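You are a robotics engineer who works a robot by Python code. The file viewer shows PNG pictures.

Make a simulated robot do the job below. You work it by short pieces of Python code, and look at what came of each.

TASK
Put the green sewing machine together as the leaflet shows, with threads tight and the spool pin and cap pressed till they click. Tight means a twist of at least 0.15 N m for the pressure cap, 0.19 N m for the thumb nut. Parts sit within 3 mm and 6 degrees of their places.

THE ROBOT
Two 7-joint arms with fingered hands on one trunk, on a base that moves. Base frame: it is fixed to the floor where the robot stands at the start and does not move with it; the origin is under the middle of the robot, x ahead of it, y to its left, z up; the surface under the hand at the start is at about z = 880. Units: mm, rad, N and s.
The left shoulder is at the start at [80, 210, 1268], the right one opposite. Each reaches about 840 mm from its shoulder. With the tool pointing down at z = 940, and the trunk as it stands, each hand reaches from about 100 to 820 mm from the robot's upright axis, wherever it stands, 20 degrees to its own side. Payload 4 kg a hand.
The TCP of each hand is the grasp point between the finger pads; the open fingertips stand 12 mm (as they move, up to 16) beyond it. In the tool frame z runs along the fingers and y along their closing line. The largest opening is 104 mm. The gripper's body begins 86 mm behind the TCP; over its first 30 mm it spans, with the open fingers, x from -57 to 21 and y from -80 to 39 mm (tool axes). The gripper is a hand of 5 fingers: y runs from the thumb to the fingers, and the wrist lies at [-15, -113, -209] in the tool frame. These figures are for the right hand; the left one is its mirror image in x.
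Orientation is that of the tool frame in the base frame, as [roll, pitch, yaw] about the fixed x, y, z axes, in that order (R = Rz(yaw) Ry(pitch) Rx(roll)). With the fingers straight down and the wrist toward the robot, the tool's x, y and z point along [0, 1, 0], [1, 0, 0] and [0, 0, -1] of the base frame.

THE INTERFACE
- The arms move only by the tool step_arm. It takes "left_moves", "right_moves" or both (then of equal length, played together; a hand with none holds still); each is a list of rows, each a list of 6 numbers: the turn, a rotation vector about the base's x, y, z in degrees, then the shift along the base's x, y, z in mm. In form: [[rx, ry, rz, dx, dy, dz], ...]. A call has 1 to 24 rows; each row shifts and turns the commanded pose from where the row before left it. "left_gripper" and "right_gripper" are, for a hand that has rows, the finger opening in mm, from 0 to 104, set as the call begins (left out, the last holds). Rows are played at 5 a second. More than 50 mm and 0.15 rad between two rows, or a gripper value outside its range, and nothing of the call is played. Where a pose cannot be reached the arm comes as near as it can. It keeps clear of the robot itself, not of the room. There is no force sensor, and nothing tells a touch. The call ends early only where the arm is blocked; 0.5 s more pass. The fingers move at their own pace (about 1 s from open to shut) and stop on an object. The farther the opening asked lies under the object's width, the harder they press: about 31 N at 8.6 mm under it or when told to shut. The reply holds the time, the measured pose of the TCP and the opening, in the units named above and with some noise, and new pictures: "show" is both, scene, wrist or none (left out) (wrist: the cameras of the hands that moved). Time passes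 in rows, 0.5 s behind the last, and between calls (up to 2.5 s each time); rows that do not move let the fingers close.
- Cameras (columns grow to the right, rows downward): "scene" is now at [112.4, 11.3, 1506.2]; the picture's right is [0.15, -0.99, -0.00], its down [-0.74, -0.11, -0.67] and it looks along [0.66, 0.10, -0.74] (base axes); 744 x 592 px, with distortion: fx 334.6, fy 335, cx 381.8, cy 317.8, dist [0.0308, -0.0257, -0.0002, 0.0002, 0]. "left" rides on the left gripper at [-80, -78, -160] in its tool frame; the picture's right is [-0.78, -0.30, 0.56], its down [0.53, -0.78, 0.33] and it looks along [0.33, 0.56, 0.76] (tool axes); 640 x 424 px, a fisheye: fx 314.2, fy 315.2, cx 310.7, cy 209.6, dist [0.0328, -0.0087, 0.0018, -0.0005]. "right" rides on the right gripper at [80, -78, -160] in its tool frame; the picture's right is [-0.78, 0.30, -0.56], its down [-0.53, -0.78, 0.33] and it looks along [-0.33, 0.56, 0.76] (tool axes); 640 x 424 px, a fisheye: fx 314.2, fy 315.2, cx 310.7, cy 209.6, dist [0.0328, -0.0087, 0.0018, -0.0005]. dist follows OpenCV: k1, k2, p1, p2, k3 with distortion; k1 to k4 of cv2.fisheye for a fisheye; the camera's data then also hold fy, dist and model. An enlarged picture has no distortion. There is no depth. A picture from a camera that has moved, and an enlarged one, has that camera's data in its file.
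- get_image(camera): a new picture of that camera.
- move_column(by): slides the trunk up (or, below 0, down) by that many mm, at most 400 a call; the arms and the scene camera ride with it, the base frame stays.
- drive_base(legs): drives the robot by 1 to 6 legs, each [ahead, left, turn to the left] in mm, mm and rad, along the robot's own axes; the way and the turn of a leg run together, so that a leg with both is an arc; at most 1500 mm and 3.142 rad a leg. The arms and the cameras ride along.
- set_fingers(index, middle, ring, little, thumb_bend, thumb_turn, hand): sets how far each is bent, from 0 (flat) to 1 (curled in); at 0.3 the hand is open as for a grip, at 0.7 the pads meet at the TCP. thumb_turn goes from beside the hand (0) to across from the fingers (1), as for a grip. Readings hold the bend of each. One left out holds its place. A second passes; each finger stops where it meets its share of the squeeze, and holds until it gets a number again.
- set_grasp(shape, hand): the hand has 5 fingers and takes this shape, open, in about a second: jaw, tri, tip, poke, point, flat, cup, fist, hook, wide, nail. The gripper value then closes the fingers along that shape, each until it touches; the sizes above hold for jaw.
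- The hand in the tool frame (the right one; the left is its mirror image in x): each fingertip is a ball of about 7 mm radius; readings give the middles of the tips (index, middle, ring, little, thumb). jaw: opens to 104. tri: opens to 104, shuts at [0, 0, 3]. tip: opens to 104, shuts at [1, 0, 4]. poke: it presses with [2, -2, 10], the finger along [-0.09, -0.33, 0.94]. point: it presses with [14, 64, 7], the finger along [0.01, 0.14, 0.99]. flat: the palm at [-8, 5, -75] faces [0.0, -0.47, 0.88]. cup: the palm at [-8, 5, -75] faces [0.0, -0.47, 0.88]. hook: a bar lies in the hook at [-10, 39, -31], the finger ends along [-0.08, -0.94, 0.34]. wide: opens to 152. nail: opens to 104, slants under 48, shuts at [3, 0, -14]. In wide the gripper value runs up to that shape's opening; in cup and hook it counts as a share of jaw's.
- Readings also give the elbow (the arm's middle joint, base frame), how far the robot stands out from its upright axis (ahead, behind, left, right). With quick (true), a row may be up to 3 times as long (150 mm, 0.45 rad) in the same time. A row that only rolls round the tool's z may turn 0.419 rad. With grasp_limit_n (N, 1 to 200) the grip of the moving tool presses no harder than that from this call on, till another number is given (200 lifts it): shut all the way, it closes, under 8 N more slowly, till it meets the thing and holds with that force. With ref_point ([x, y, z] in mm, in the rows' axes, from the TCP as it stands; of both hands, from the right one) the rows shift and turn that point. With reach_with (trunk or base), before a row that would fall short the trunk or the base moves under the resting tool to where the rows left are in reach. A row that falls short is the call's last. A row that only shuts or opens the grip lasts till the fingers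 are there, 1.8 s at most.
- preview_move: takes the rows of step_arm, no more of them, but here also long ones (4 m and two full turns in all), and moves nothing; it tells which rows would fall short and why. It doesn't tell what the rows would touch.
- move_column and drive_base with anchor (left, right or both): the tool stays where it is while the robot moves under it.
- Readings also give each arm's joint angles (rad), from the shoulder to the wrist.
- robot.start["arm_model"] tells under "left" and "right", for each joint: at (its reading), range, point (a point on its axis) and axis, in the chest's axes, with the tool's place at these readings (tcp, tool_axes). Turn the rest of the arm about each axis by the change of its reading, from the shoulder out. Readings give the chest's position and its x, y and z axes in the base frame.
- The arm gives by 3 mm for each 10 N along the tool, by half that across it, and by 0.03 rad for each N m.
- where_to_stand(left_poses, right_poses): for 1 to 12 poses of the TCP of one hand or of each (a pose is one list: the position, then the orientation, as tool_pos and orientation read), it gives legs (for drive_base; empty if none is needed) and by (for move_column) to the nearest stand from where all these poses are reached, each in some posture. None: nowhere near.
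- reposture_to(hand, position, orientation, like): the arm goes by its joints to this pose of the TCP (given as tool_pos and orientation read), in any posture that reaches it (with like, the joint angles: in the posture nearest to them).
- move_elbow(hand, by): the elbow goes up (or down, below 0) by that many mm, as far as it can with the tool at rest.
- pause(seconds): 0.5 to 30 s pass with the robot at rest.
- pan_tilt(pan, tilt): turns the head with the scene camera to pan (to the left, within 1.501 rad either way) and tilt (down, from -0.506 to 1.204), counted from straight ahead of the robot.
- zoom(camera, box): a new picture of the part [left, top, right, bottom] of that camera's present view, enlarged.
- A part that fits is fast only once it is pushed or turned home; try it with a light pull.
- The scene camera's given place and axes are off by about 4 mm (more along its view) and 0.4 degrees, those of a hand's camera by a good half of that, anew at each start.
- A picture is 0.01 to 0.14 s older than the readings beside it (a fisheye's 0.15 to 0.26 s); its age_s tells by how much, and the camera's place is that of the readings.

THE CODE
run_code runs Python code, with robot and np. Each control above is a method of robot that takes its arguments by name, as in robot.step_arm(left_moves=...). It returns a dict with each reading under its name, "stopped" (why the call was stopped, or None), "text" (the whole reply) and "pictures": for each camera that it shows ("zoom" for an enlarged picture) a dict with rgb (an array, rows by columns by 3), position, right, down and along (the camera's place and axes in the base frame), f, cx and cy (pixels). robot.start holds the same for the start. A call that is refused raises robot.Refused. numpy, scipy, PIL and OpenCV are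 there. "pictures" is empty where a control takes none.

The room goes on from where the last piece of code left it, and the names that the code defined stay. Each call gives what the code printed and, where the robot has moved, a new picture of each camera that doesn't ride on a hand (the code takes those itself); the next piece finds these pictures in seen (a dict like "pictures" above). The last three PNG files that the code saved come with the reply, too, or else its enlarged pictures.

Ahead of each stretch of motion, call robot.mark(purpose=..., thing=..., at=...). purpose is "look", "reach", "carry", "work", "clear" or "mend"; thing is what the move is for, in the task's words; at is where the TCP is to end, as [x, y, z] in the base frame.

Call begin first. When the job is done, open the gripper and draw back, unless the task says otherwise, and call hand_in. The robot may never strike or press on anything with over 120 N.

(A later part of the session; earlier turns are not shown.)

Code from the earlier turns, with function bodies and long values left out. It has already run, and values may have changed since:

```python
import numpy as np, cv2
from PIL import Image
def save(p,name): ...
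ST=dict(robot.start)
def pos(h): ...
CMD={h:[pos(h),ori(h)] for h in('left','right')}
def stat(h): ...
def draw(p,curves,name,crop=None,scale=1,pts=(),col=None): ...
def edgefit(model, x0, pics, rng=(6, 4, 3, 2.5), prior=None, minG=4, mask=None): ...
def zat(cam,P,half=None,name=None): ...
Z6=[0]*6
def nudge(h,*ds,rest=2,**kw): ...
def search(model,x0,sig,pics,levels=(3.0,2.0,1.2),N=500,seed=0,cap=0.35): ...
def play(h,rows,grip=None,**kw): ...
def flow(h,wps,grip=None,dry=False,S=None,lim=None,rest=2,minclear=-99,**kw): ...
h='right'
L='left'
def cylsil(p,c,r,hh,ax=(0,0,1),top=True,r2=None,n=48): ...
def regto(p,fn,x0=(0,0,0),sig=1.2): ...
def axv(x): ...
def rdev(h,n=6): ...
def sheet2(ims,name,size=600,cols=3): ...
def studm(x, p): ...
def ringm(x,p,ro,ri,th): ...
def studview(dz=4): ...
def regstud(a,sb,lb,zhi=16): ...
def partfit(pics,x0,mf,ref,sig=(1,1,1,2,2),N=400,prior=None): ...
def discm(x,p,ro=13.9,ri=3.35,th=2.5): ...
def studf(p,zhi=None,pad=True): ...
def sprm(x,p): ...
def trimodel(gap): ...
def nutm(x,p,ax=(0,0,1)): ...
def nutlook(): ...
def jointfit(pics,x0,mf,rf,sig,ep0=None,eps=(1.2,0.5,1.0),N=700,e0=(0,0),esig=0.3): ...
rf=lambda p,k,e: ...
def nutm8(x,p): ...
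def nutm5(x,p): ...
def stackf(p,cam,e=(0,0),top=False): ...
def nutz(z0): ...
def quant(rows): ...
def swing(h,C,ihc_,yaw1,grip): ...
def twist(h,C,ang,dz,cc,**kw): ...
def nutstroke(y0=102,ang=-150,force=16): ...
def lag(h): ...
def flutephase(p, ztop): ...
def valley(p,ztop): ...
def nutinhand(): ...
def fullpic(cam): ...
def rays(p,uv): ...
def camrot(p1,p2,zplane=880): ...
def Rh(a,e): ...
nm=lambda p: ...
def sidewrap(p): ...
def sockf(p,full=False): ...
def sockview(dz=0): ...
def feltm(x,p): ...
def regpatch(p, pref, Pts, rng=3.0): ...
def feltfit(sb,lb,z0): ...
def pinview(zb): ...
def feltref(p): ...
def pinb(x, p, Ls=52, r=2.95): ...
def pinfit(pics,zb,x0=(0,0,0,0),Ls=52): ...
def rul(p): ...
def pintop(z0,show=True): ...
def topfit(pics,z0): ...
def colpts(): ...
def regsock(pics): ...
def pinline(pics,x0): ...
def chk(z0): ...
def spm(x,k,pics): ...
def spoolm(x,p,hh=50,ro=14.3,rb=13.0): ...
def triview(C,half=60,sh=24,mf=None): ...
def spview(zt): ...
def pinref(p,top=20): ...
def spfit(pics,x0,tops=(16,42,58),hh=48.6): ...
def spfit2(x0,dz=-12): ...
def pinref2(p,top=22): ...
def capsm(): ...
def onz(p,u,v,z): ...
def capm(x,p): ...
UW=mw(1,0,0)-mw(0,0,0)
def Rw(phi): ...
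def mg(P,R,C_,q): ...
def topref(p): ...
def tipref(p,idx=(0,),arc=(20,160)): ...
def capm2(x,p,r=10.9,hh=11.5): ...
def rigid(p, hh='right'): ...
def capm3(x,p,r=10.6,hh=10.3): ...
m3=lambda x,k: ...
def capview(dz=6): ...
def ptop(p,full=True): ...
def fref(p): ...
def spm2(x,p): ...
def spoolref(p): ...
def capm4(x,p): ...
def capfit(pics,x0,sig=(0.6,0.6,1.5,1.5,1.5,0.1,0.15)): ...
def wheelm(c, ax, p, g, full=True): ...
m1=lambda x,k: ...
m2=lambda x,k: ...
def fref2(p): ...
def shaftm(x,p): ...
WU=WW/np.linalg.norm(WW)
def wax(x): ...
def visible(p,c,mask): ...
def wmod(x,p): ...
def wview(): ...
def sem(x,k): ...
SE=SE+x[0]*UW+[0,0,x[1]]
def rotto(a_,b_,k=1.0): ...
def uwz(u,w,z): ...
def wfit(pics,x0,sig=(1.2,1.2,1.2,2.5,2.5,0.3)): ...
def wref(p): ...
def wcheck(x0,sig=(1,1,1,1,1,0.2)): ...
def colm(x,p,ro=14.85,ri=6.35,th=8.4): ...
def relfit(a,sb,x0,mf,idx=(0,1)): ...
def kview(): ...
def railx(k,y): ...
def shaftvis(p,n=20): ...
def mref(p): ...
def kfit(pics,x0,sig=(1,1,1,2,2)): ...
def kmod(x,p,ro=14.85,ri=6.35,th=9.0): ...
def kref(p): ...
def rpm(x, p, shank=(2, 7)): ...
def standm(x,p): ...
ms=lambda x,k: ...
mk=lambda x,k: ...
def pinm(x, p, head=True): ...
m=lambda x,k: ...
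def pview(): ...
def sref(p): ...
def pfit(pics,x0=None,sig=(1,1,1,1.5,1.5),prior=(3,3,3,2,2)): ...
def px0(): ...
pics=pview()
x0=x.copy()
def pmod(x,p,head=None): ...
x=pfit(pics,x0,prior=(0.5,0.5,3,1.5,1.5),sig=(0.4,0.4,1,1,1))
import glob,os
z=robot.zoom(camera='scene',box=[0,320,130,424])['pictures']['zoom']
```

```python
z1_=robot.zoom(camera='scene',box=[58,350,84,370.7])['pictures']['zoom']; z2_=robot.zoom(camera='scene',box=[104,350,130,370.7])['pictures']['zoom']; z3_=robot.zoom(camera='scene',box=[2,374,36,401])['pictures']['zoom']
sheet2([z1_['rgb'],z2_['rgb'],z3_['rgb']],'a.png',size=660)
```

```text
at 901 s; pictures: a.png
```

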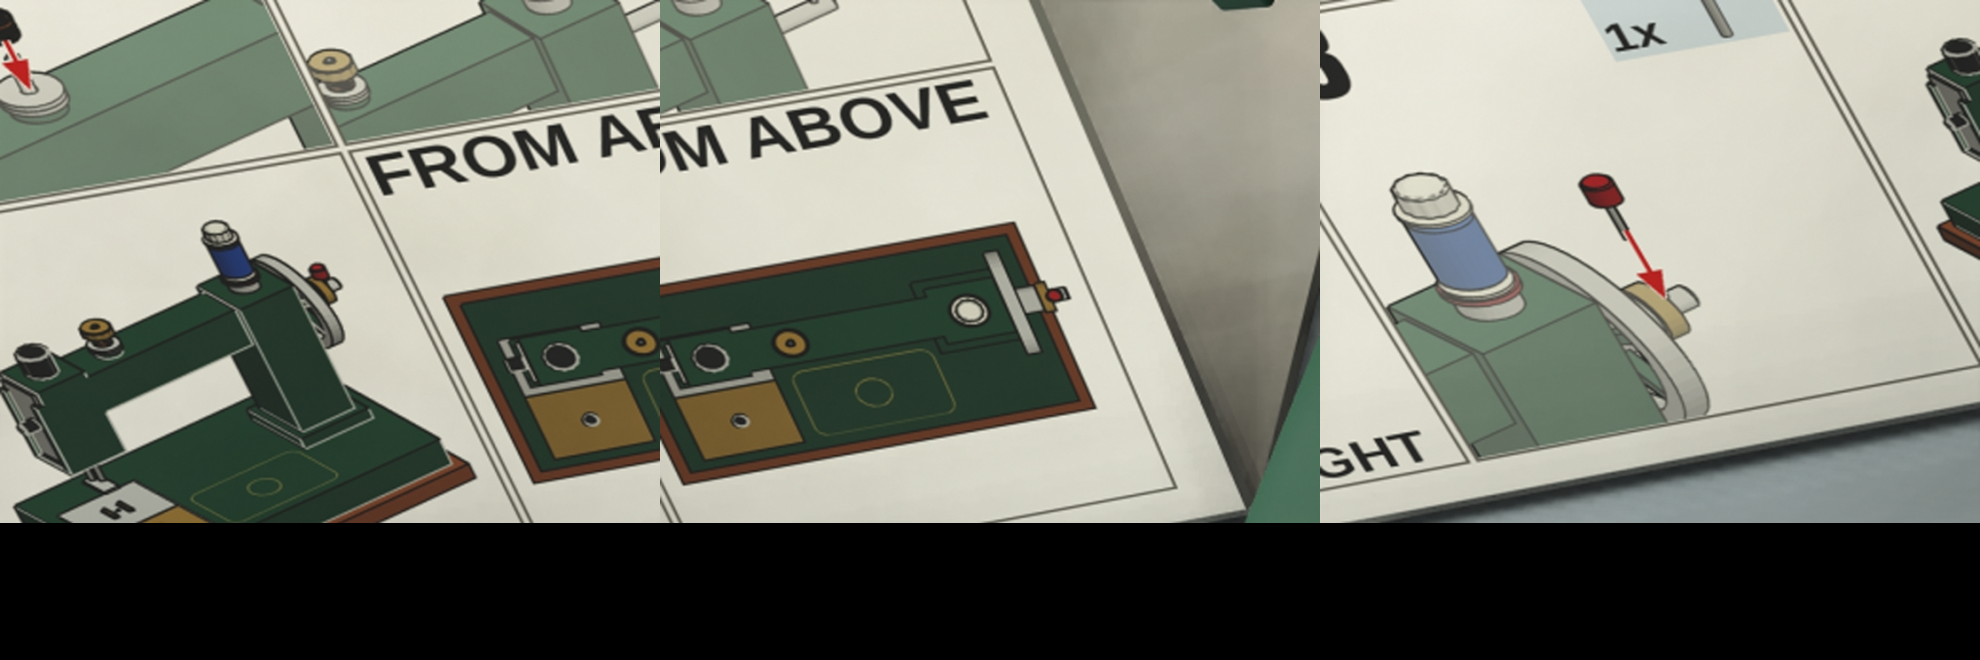

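```python
nudge(h,uwz(0.4,0.4,-1.4),uwz(0.3,0.3,-1.2),uwz(0,0,-1.0),rest=3)
pics=pview(); x0=x.copy(); x0[:3]=SE+uwz(0,10.9,5.9-17.5); x0[3:5]=0
x=pfit(pics,x0,prior=(0.3,0.3,3,1.5,1.5),sig=(0.3,0.3,1,1,1)); print(ST['right_fingertips'])
```

```text
right t 902.0 pos [ 653.    78.9 1100.2] dev [-1.14  0.4  -1.49] rot dev [ 0.4   0.03 -0.25] gap 5.2
search [-4.89  0.54] 29.1
fit [-4.86  0.49] med res 0.57 n 36
search [0.58 0.09] 61.8
fit [0.5 0.1] med res 0.24 n 80
by readings (u,w,z above shaft top) [ -0.   10.9 -17.5] [0. 0.]
search [ 656.42   79.47 1064.91    2.74    4.16] 42.6
fit [ 656.43   79.23 1065.28    2.12    5.14] med res 0.5 n 51
tip (u,w,z above shaft top) [  0.66  10.72 -16.76] lean [2.12 5.14] EP [array([ 2.51,  4.19, -0.28]), array([-0.02, -0.51, -0.07])]
[[8.8, 8.7, 4.4], [-8.8, 9.4, 2.7], [-25.2, -3.9, -64.7], [-36.7, -5.4, -70.7], [-0.2, -8.8, 3.1]]
at 902 s; pictures: scene, a.png
```

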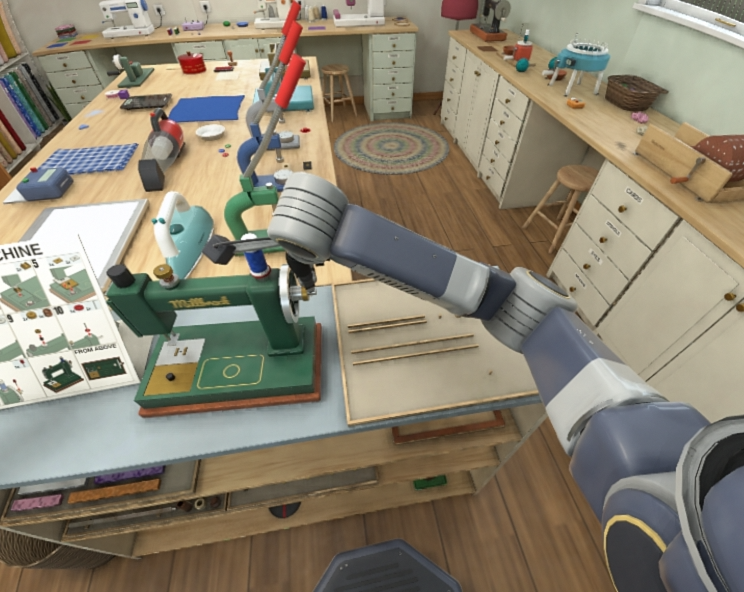

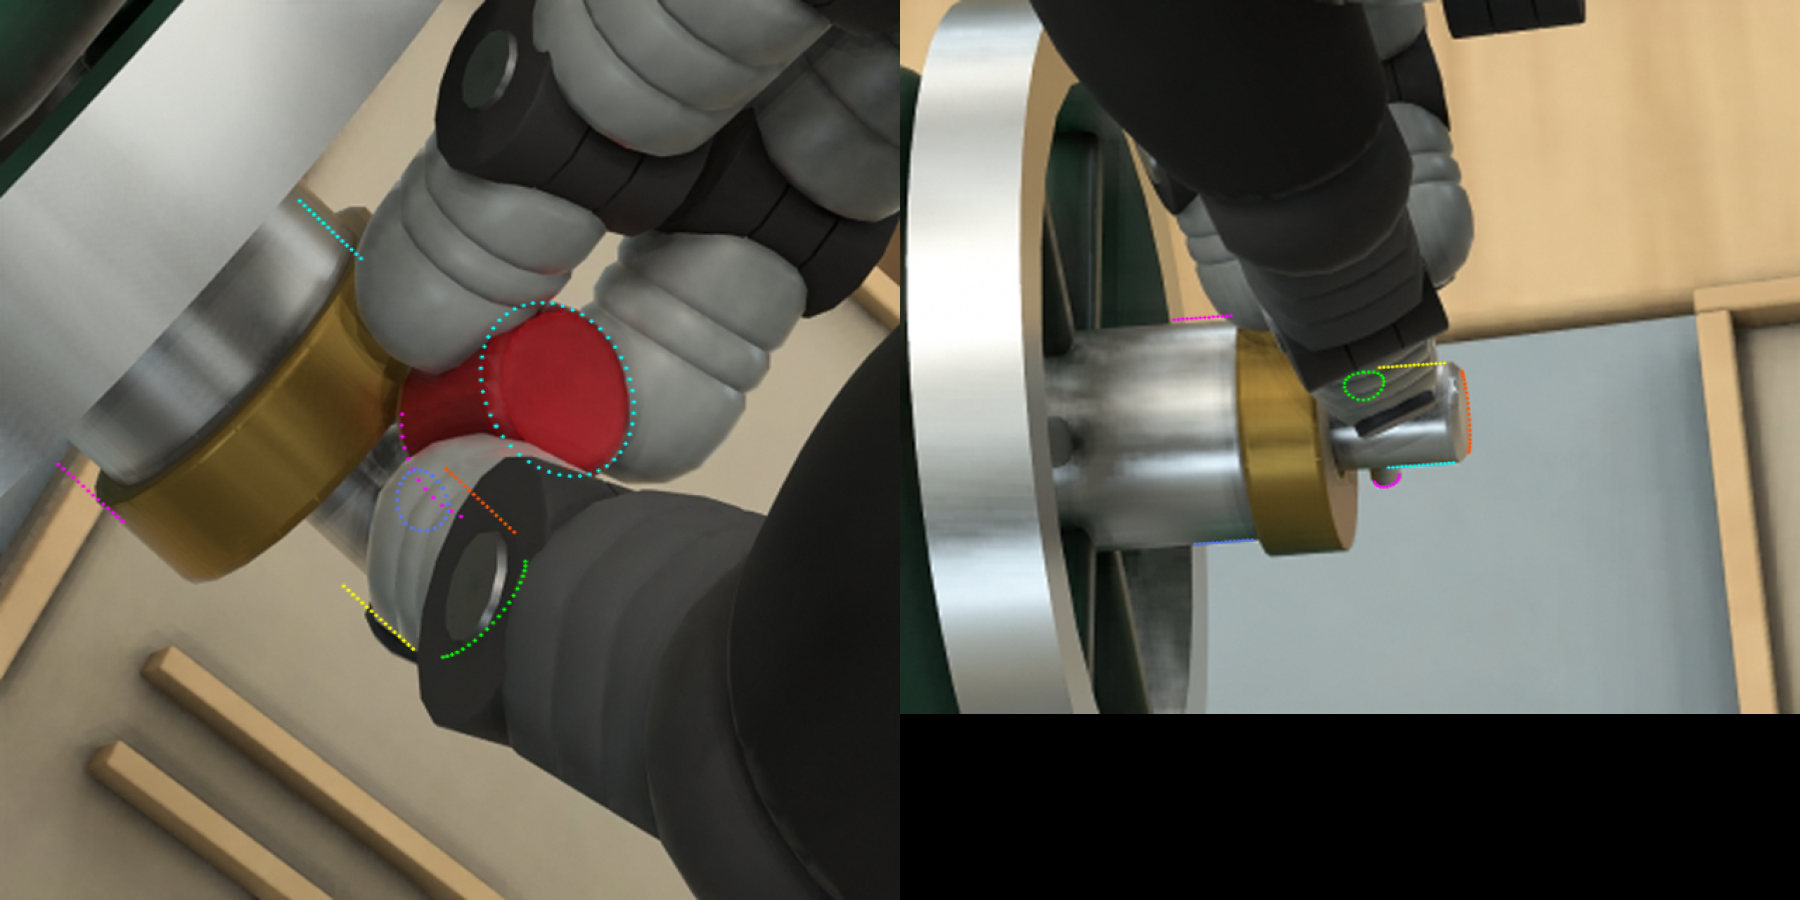

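```python
robot.mark(purpose='clear',thing='red pin',at=[float(v) for v in pos(h)+uwz(0,-8,45)])
play(h,[[0,0,0,0,0,0.3],Z6,Z6,Z6],grip=26,grasp_limit_n=200); stat(h); print(ST['right_fingertips'])
a=zat('right',SE+uwz(0,10,16),half=50); sb=zat('scene',SE+uwz(0,12,10),half=22); sheet2([a['rgb'],sb['rgb']],'a.png',size=900)
```

```text
right t 903.8 pos [ 653.    78.5 1100.2] dev [-1.14  0.   -1.79] rot dev [ 0.4   0.03 -0.25] gap 26.8
[[9.7, 19.9, 4.3], [-8.2, 19.9, 3.5], [-25.4, -6.9, -55.7], [-36.9, -9.9, -62.5], [-0.6, -20.7, 3.1]]
at 904 s; pictures: scene, a.png
```

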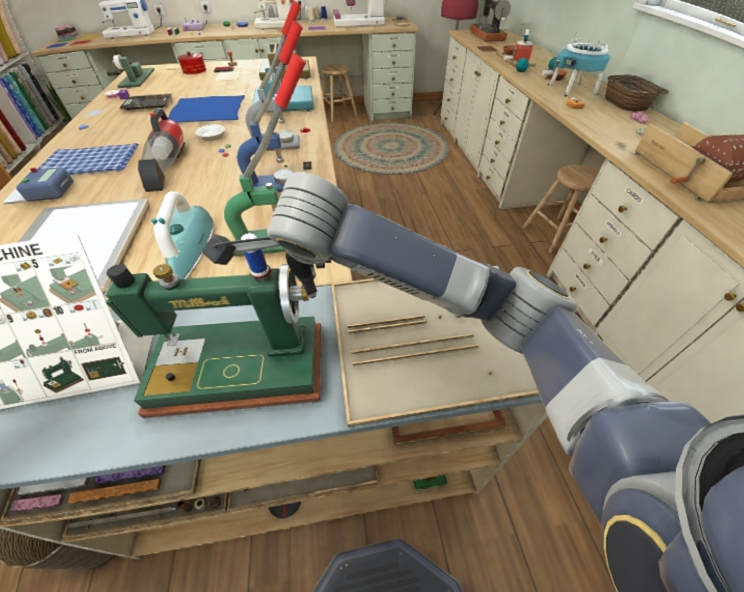

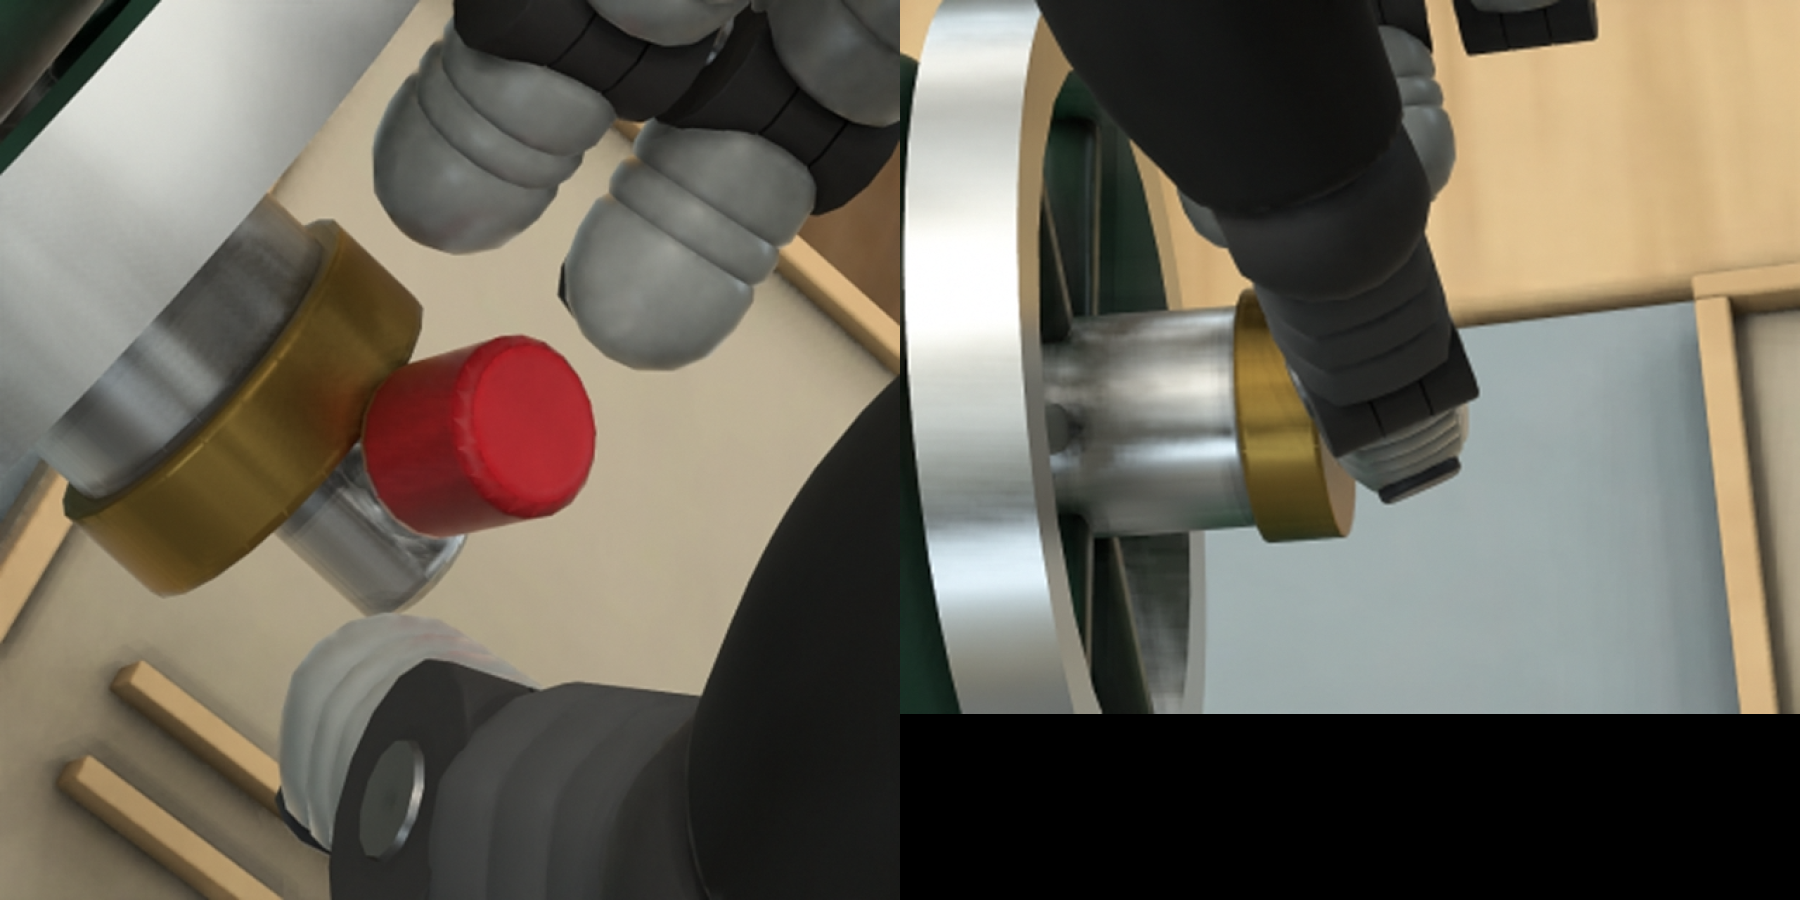

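```python
P0=CMD[h][0].copy(); Pe=P0+uwz(-45,-110,55)
robot.mark(purpose='clear',thing='red pin',at=[float(v) for v in Pe])
flow(h,[(P0+uwz(0,-1,26),None),(Pe,None)],S=trimodel(27),rest=3,blend=8,v=40,v0=6,acc=8)
a=zat('right',SE+uwz(0,10,12),half=45); sb=zat('scene',SE+uwz(0,12,8),half=22); sheet2([a['rgb'],sb['rgb']],'a.png',size=900)
print(ST['left_finger_gap'],pos(L))
```

```text
rows 9 near {'hubM': (3.1, [8, 20, 4], 0), 'collarM': (1.0, [8, 20, 4], 0)} | every row is in reach
right t 906.3 pos [ 598.1  -26.2 1154.1] dev [-0.4   0.32 -2.89] rot dev [ 0.4   0.03 -0.25] gap 26.8
elbow [442.9, -304.9, 1196.3] [0.469, 1.375, -1.033, 1.913, 0.857, -1.829, 0.965]
23.3 [ 629.5  534.9 1152.2]
at 906 s; pictures: scene, a.png
```

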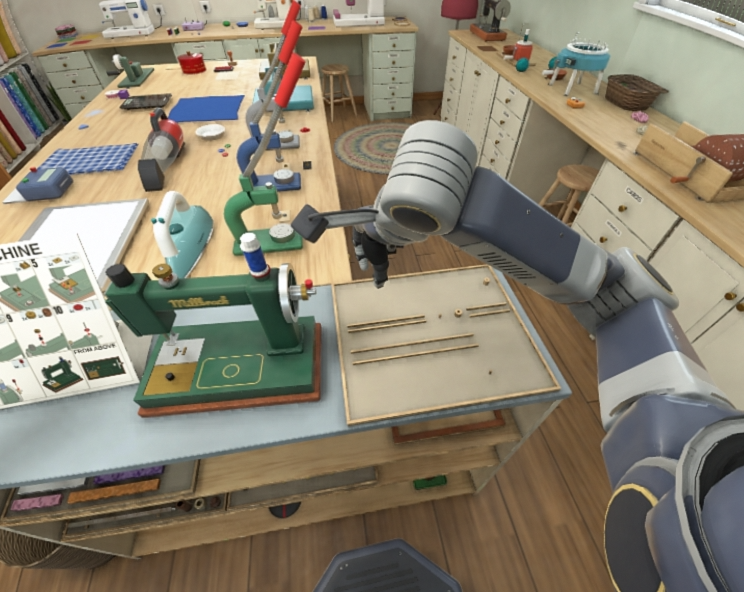

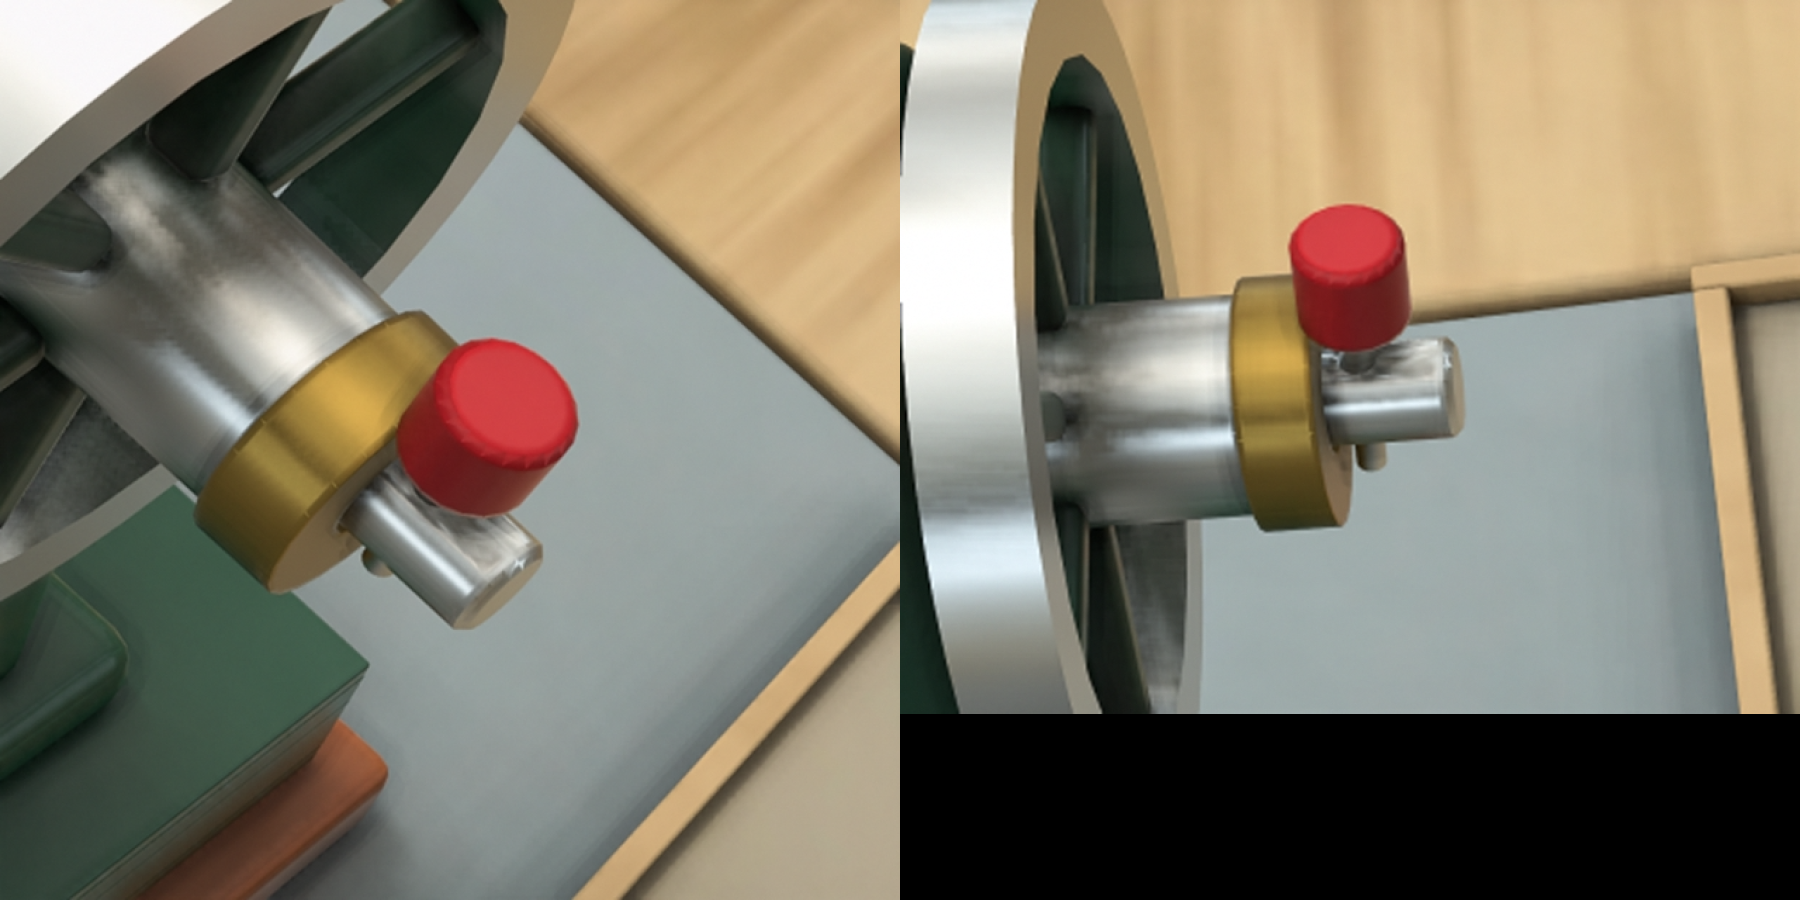

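```python
def pmod(x,p,head=None):
    ax=axv(x[3:5]); t0=np.array(x[:3]); top=t0+ax*x[5]
    s=cylsil(p,top-ax*0.5,6.35,11.3,ax); o=[s[1],s[0]]+[np.linspace(q[0],q[-1],16) for q in s[2:]]
    o+=[cylsil(p,t0+ax*5,1.5,5,ax)[1][::2]]
    if p['cam']=='scene':
        t=cylsil(p,t0+ax*3.2,1.9,2.8,ax); o+=[np.linspace(q[0],q[-1],8) for q in t[2:]]
    return o
pics=(a,sb)
for p_,s_ in zip(pics,(1.5,0.5)): regto(p_,sref,sig=s_)
x0=np.r_[SE+uwz(0,11.2,-11.5),0,-3,37.8]
m=lambda x,k:pmod(x,pics[k]); x=search(m,x0,(0.7,0.7,1,2,2,0.5),pics,N=400); x=edgefit(m,x,pics,rng=(3,2))
ax=axv(x[3:5]); d=x[:3]-SE; print('tip uwz',d@UW,d@WU,d[2],'lean u,w',np.degrees(ax@UW),np.degrees(ax@WU),'tot',np.degrees(np.arccos(ax[2])))
d2=d-ax*d[2]/ax[2]; print('at shaft axis',d2@UW,d2@WU); print('head bottom above axis',d[2]+x[5]-11.8)
sheet2([draw(p_,m(x,k)+sref(p_),None) for k,p_ in enumerate(pics)],'a.png',size=900)
kx=np.r_[SE+WU*24.4+[0,0,-0.4],0,0]
mk=lambda x,k:kmod(x,pics[k])[:4]; kx=edgefit(mk,search(mk,kx,(0.5,0.7,0.5,2,2),pics,N=300),pics,rng=(3,2)); d=kx[:3]-SE; print('collar inner',d@UW,d@WU,d[2],kx[3:])
```

```text
search [0.82 0.17] 61.7
fit [0.76 0.32] med res 0.22 n 66
search [ 0.57 -0.11] 80.3
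fit [0.48 0.05] med res 0.39 n 94
search [ 655.35   80.37 1065.02   -1.94   -4.43   37.78] 223.7
fit [ 655.45   80.45 1065.08   -2.     -4.64   37.36] med res 0.46 n 240
tip uwz -0.4225391745763326 11.829578381954024 -11.059253101378317 lean u,w -1.5248783049566086 -4.808782630612397 tot 5.05130506170969
at shaft axis -0.7180193329400041 10.897766414657225
head bottom above axis 14.503573585786729
search [ 657.13   92.61 1075.46    0.97   -0.22] 156.2
fit [ 656.95   92.43 1075.71   -0.03    0.2 ] med res 0.39 n 182
collar inner -0.11647039509223797 23.90354482504308 -0.4257206934171336 [-0.03  0.2 ]
at 906 s; pictures: a.png
```

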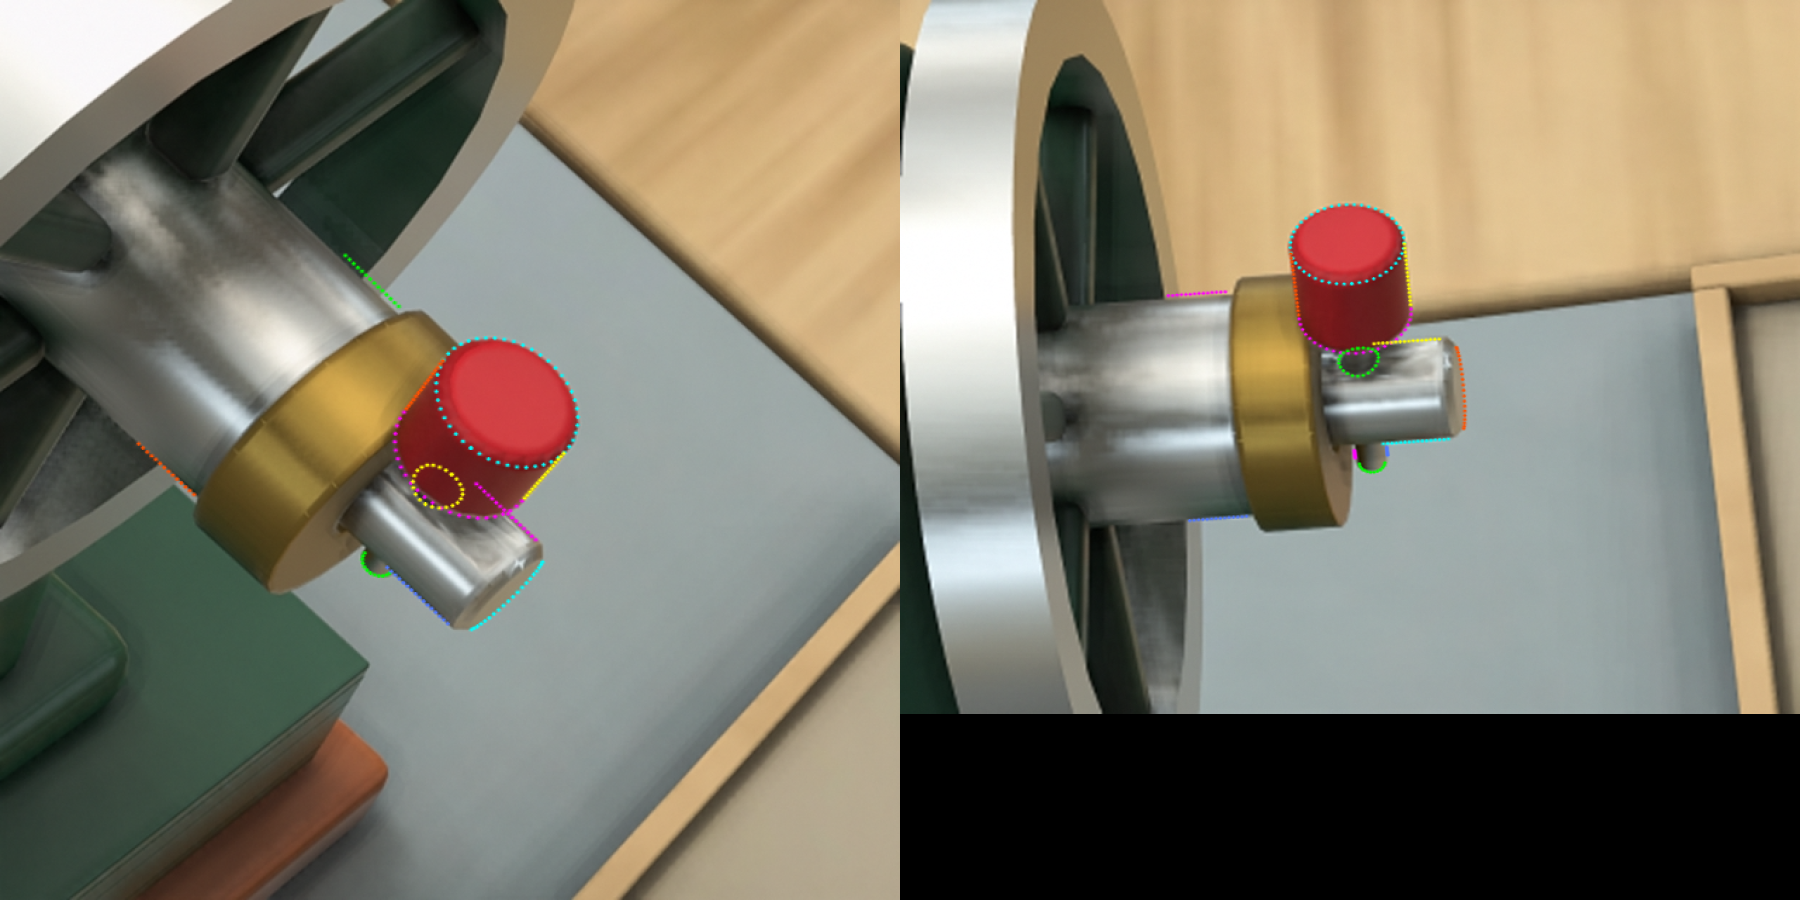

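```python
res=[]
for i in range(3):
    a=zat('right',SE+uwz(0,10,10),half=42+4*i); sb=zat('scene',SE+uwz(0,12,8),half=16+3*i); pics=(a,sb)
    for p_,s_ in zip(pics,(1.0,0.4)): regto(p_,sref,sig=s_)
    m=lambda x,k:pmod(x,pics[k]); xx=edgefit(m,x,pics,rng=(4,3,2))
    ax=axv(xx[3:5]); d=xx[:3]-SE; d2=d-ax*d[2]/ax[2]
    res.append([np.degrees(ax@UW),np.degrees(ax@WU),np.degrees(np.arccos(ax[2])),d2@UW,d2@WU,d[2],xx[5]])
print(np.round(res,2))
lb=zat('left',SE+uwz(0,10,20),half=20)
sheet2([sb['rgb'],lb['rgb']],'a.png',size=900)
```

```text
search [0.72 0.1 ] 62.6
fit [0.72 0.3 ] med res 0.14 n 61
search [ 0.5  -0.06] 81.3
fit [0.45 0.06] med res 0.24 n 84
fit [ 655.55   80.54 1064.98   -2.23   -4.79   37.45] med res 0.48 n 237
search [0.97 0.12] 59.6
fit [0.86 0.35] med res 0.24 n 65
search [ 0.55 -0.05] 82.1
fit [0.48 0.08] med res 0.25 n 87
fit [ 655.65   80.49 1064.82   -2.24   -4.72   37.47] med res 0.49 n 240
search [0.71 0.15] 62.4
fit [0.81 0.37] med res 0.22 n 68
search [ 0.57 -0.11] 80.1
fit [0.48 0.05] med res 0.4 n 93
fit [ 655.54   80.48 1064.99   -2.31   -4.72   37.51] med res 0.48 n 243
[[ -1.74  -4.98   5.28  -0.68  10.96 -11.16  37.45]
 [ -1.75  -4.91   5.22  -0.58  10.91 -11.32  37.47]
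 [ -1.83  -4.91   5.25  -0.7   10.91 -11.15  37.51]]
at 906 s; pictures: a.png
```

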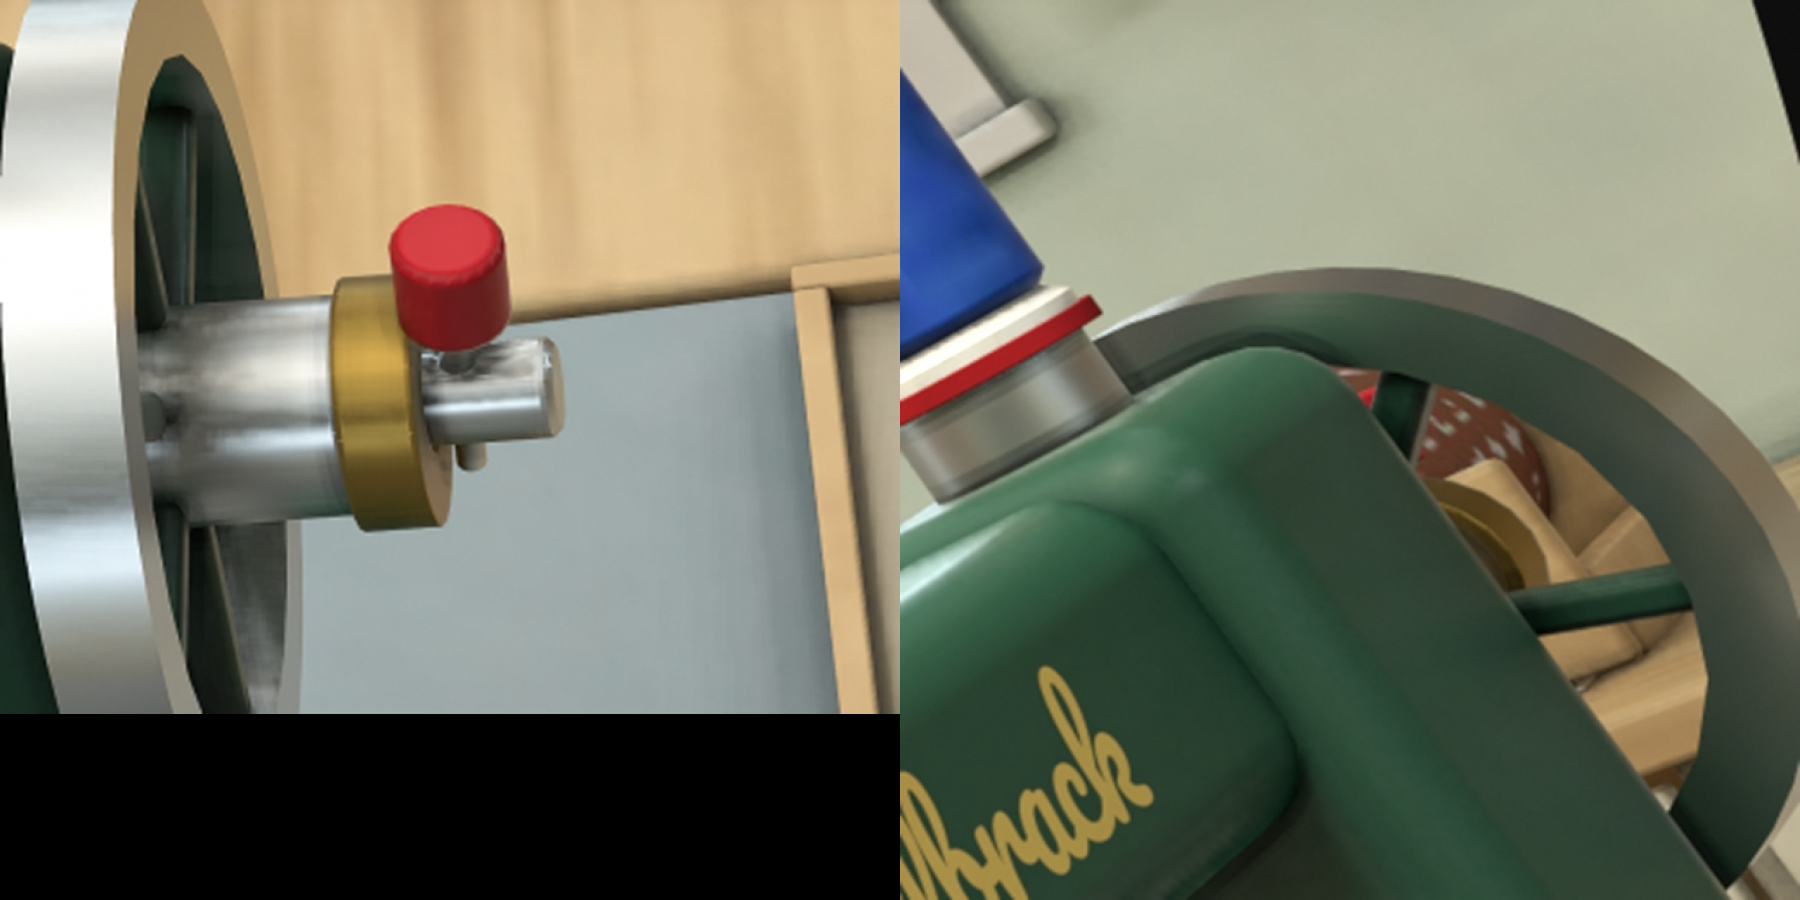

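```python
zs_=[robot.zoom(camera='scene',box=b_)['pictures']['zoom'] for b_ in ([95,225,335,416],[140,325,230,397],[100,255,190,327],[225,228,295,284])]
sheet2([z['rgb'] for z in zs_],'a.png',size=900,cols=2)
lp_=robot.get_image(camera='left')['pictures']['left']; save(lp_,'b.png')
```

```text
at 906 s; pictures: a.png, b.png
```

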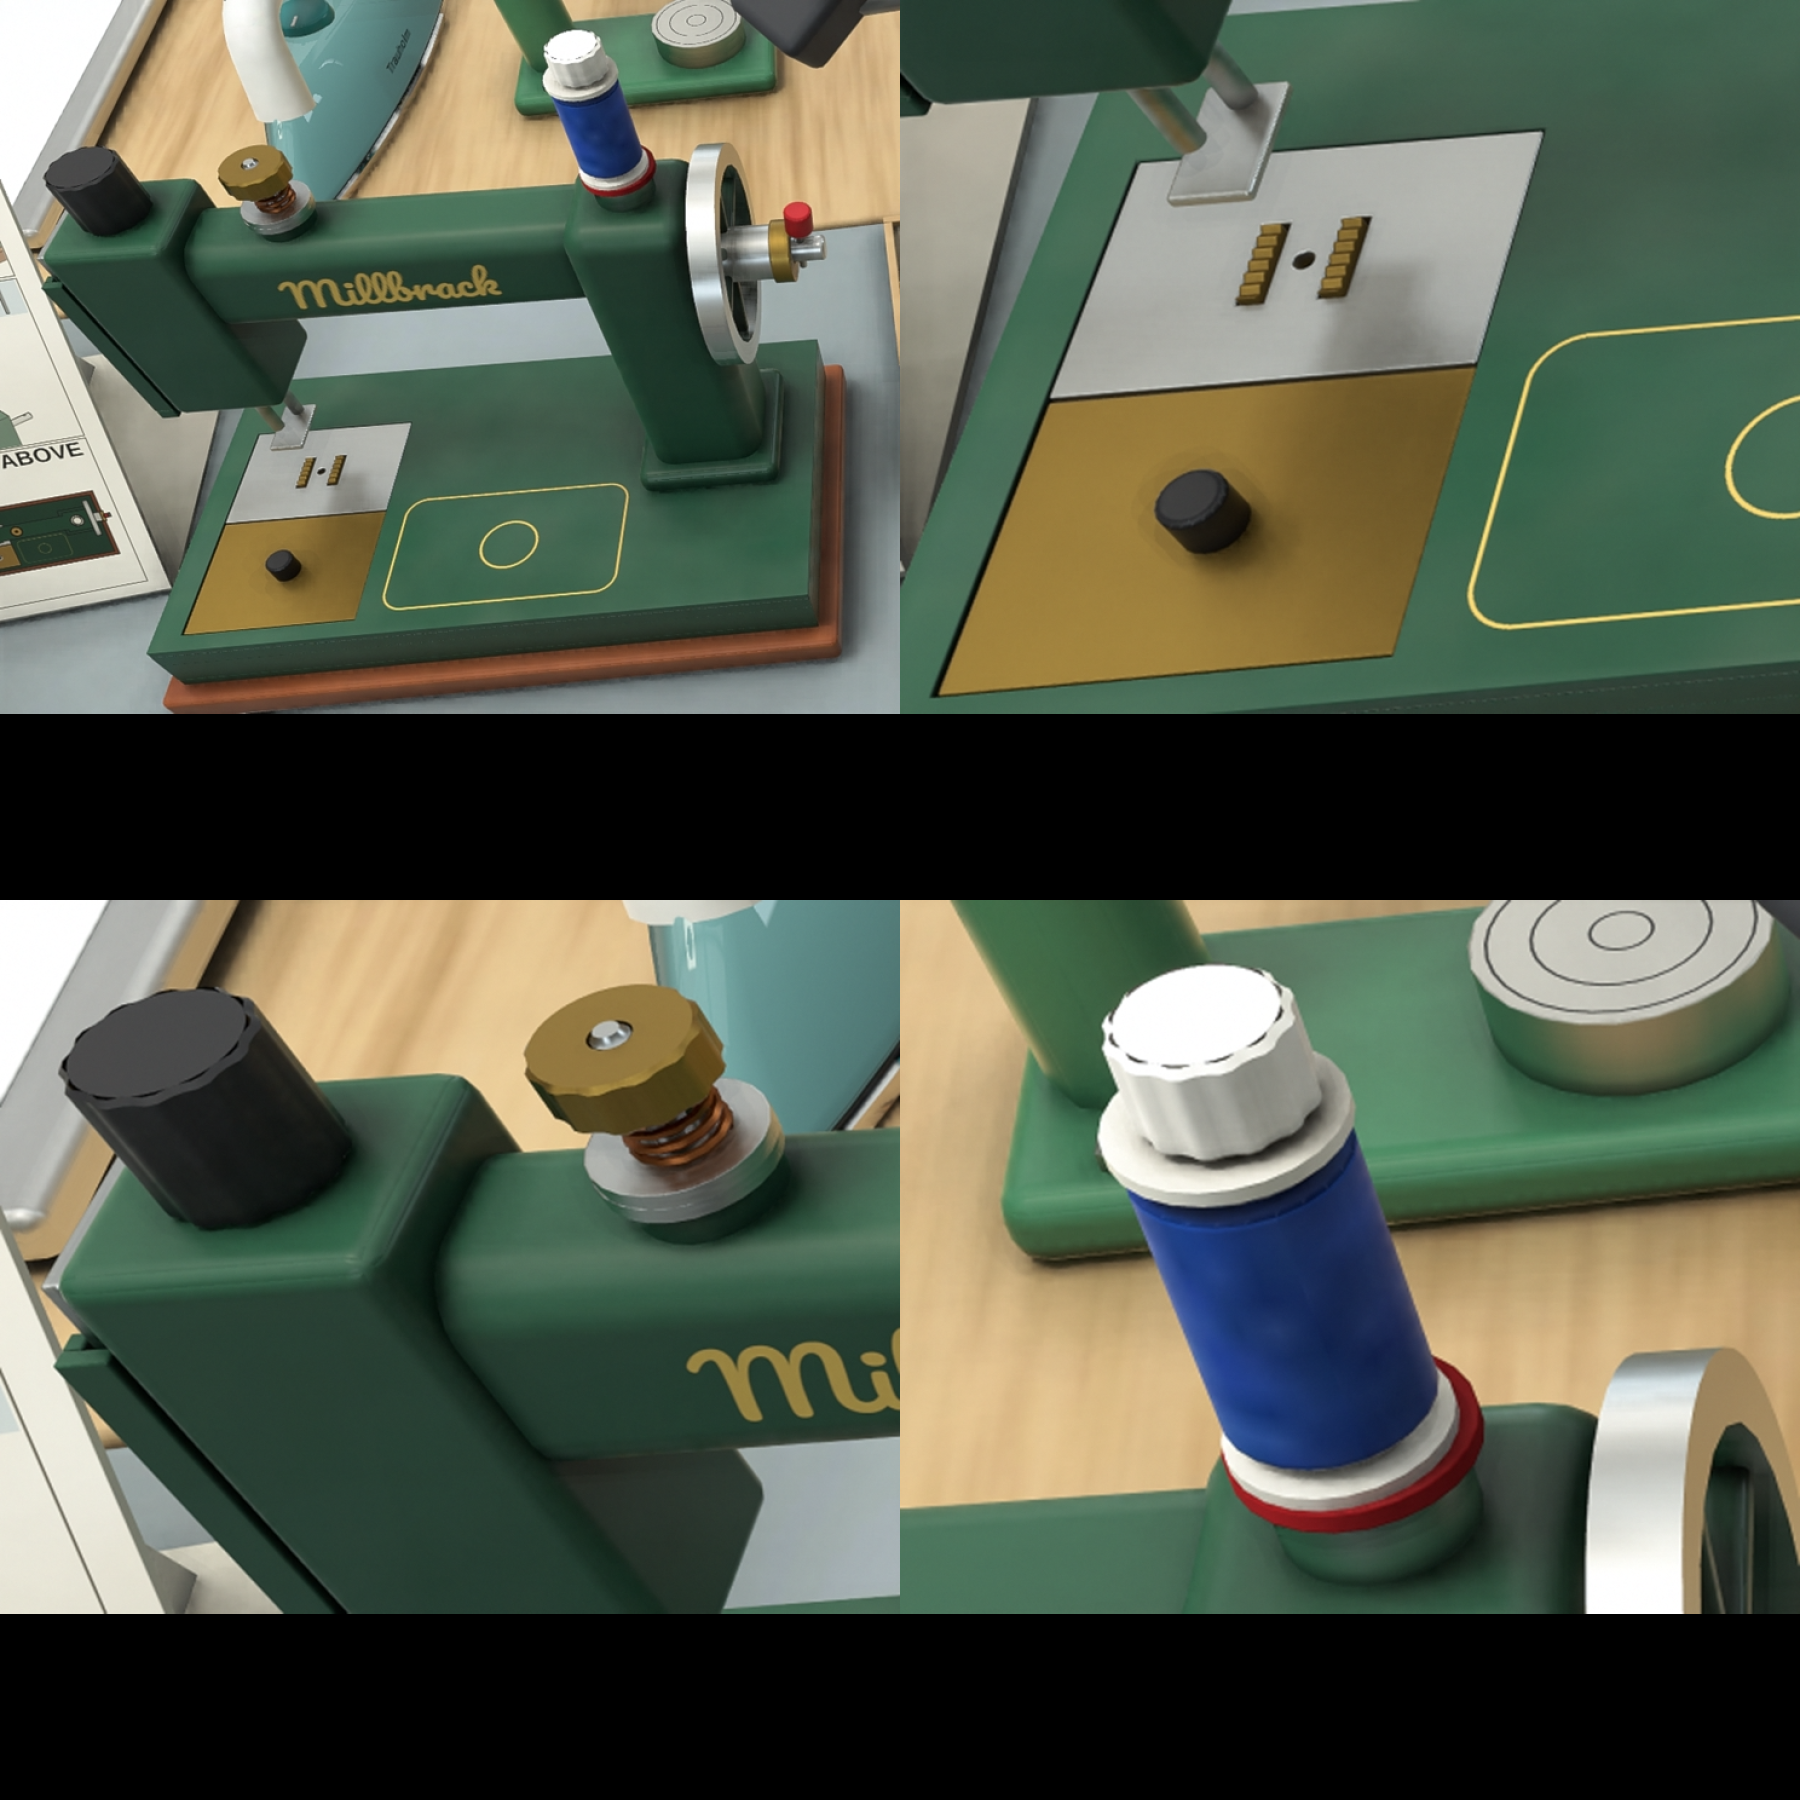

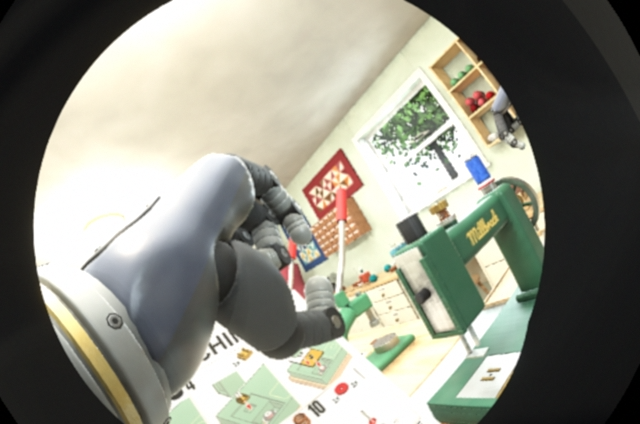

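```python
q1=robot.zoom(camera='left',box=[375,195,515,345])['pictures']['zoom']; q2=robot.zoom(camera='left',box=[445,135,525,215])['pictures']['zoom']; q3=robot.zoom(camera='scene',box=[325,245,570,440])['pictures']['zoom']; q4=robot.zoom(camera='left',box=[390,185,470,265])['pictures']['zoom']
sheet2([q1['rgb'],q2['rgb'],q3['rgb'],q4['rgb']],'a.png',size=850,cols=2)
```

```text
at 906 s; pictures: a.png
```

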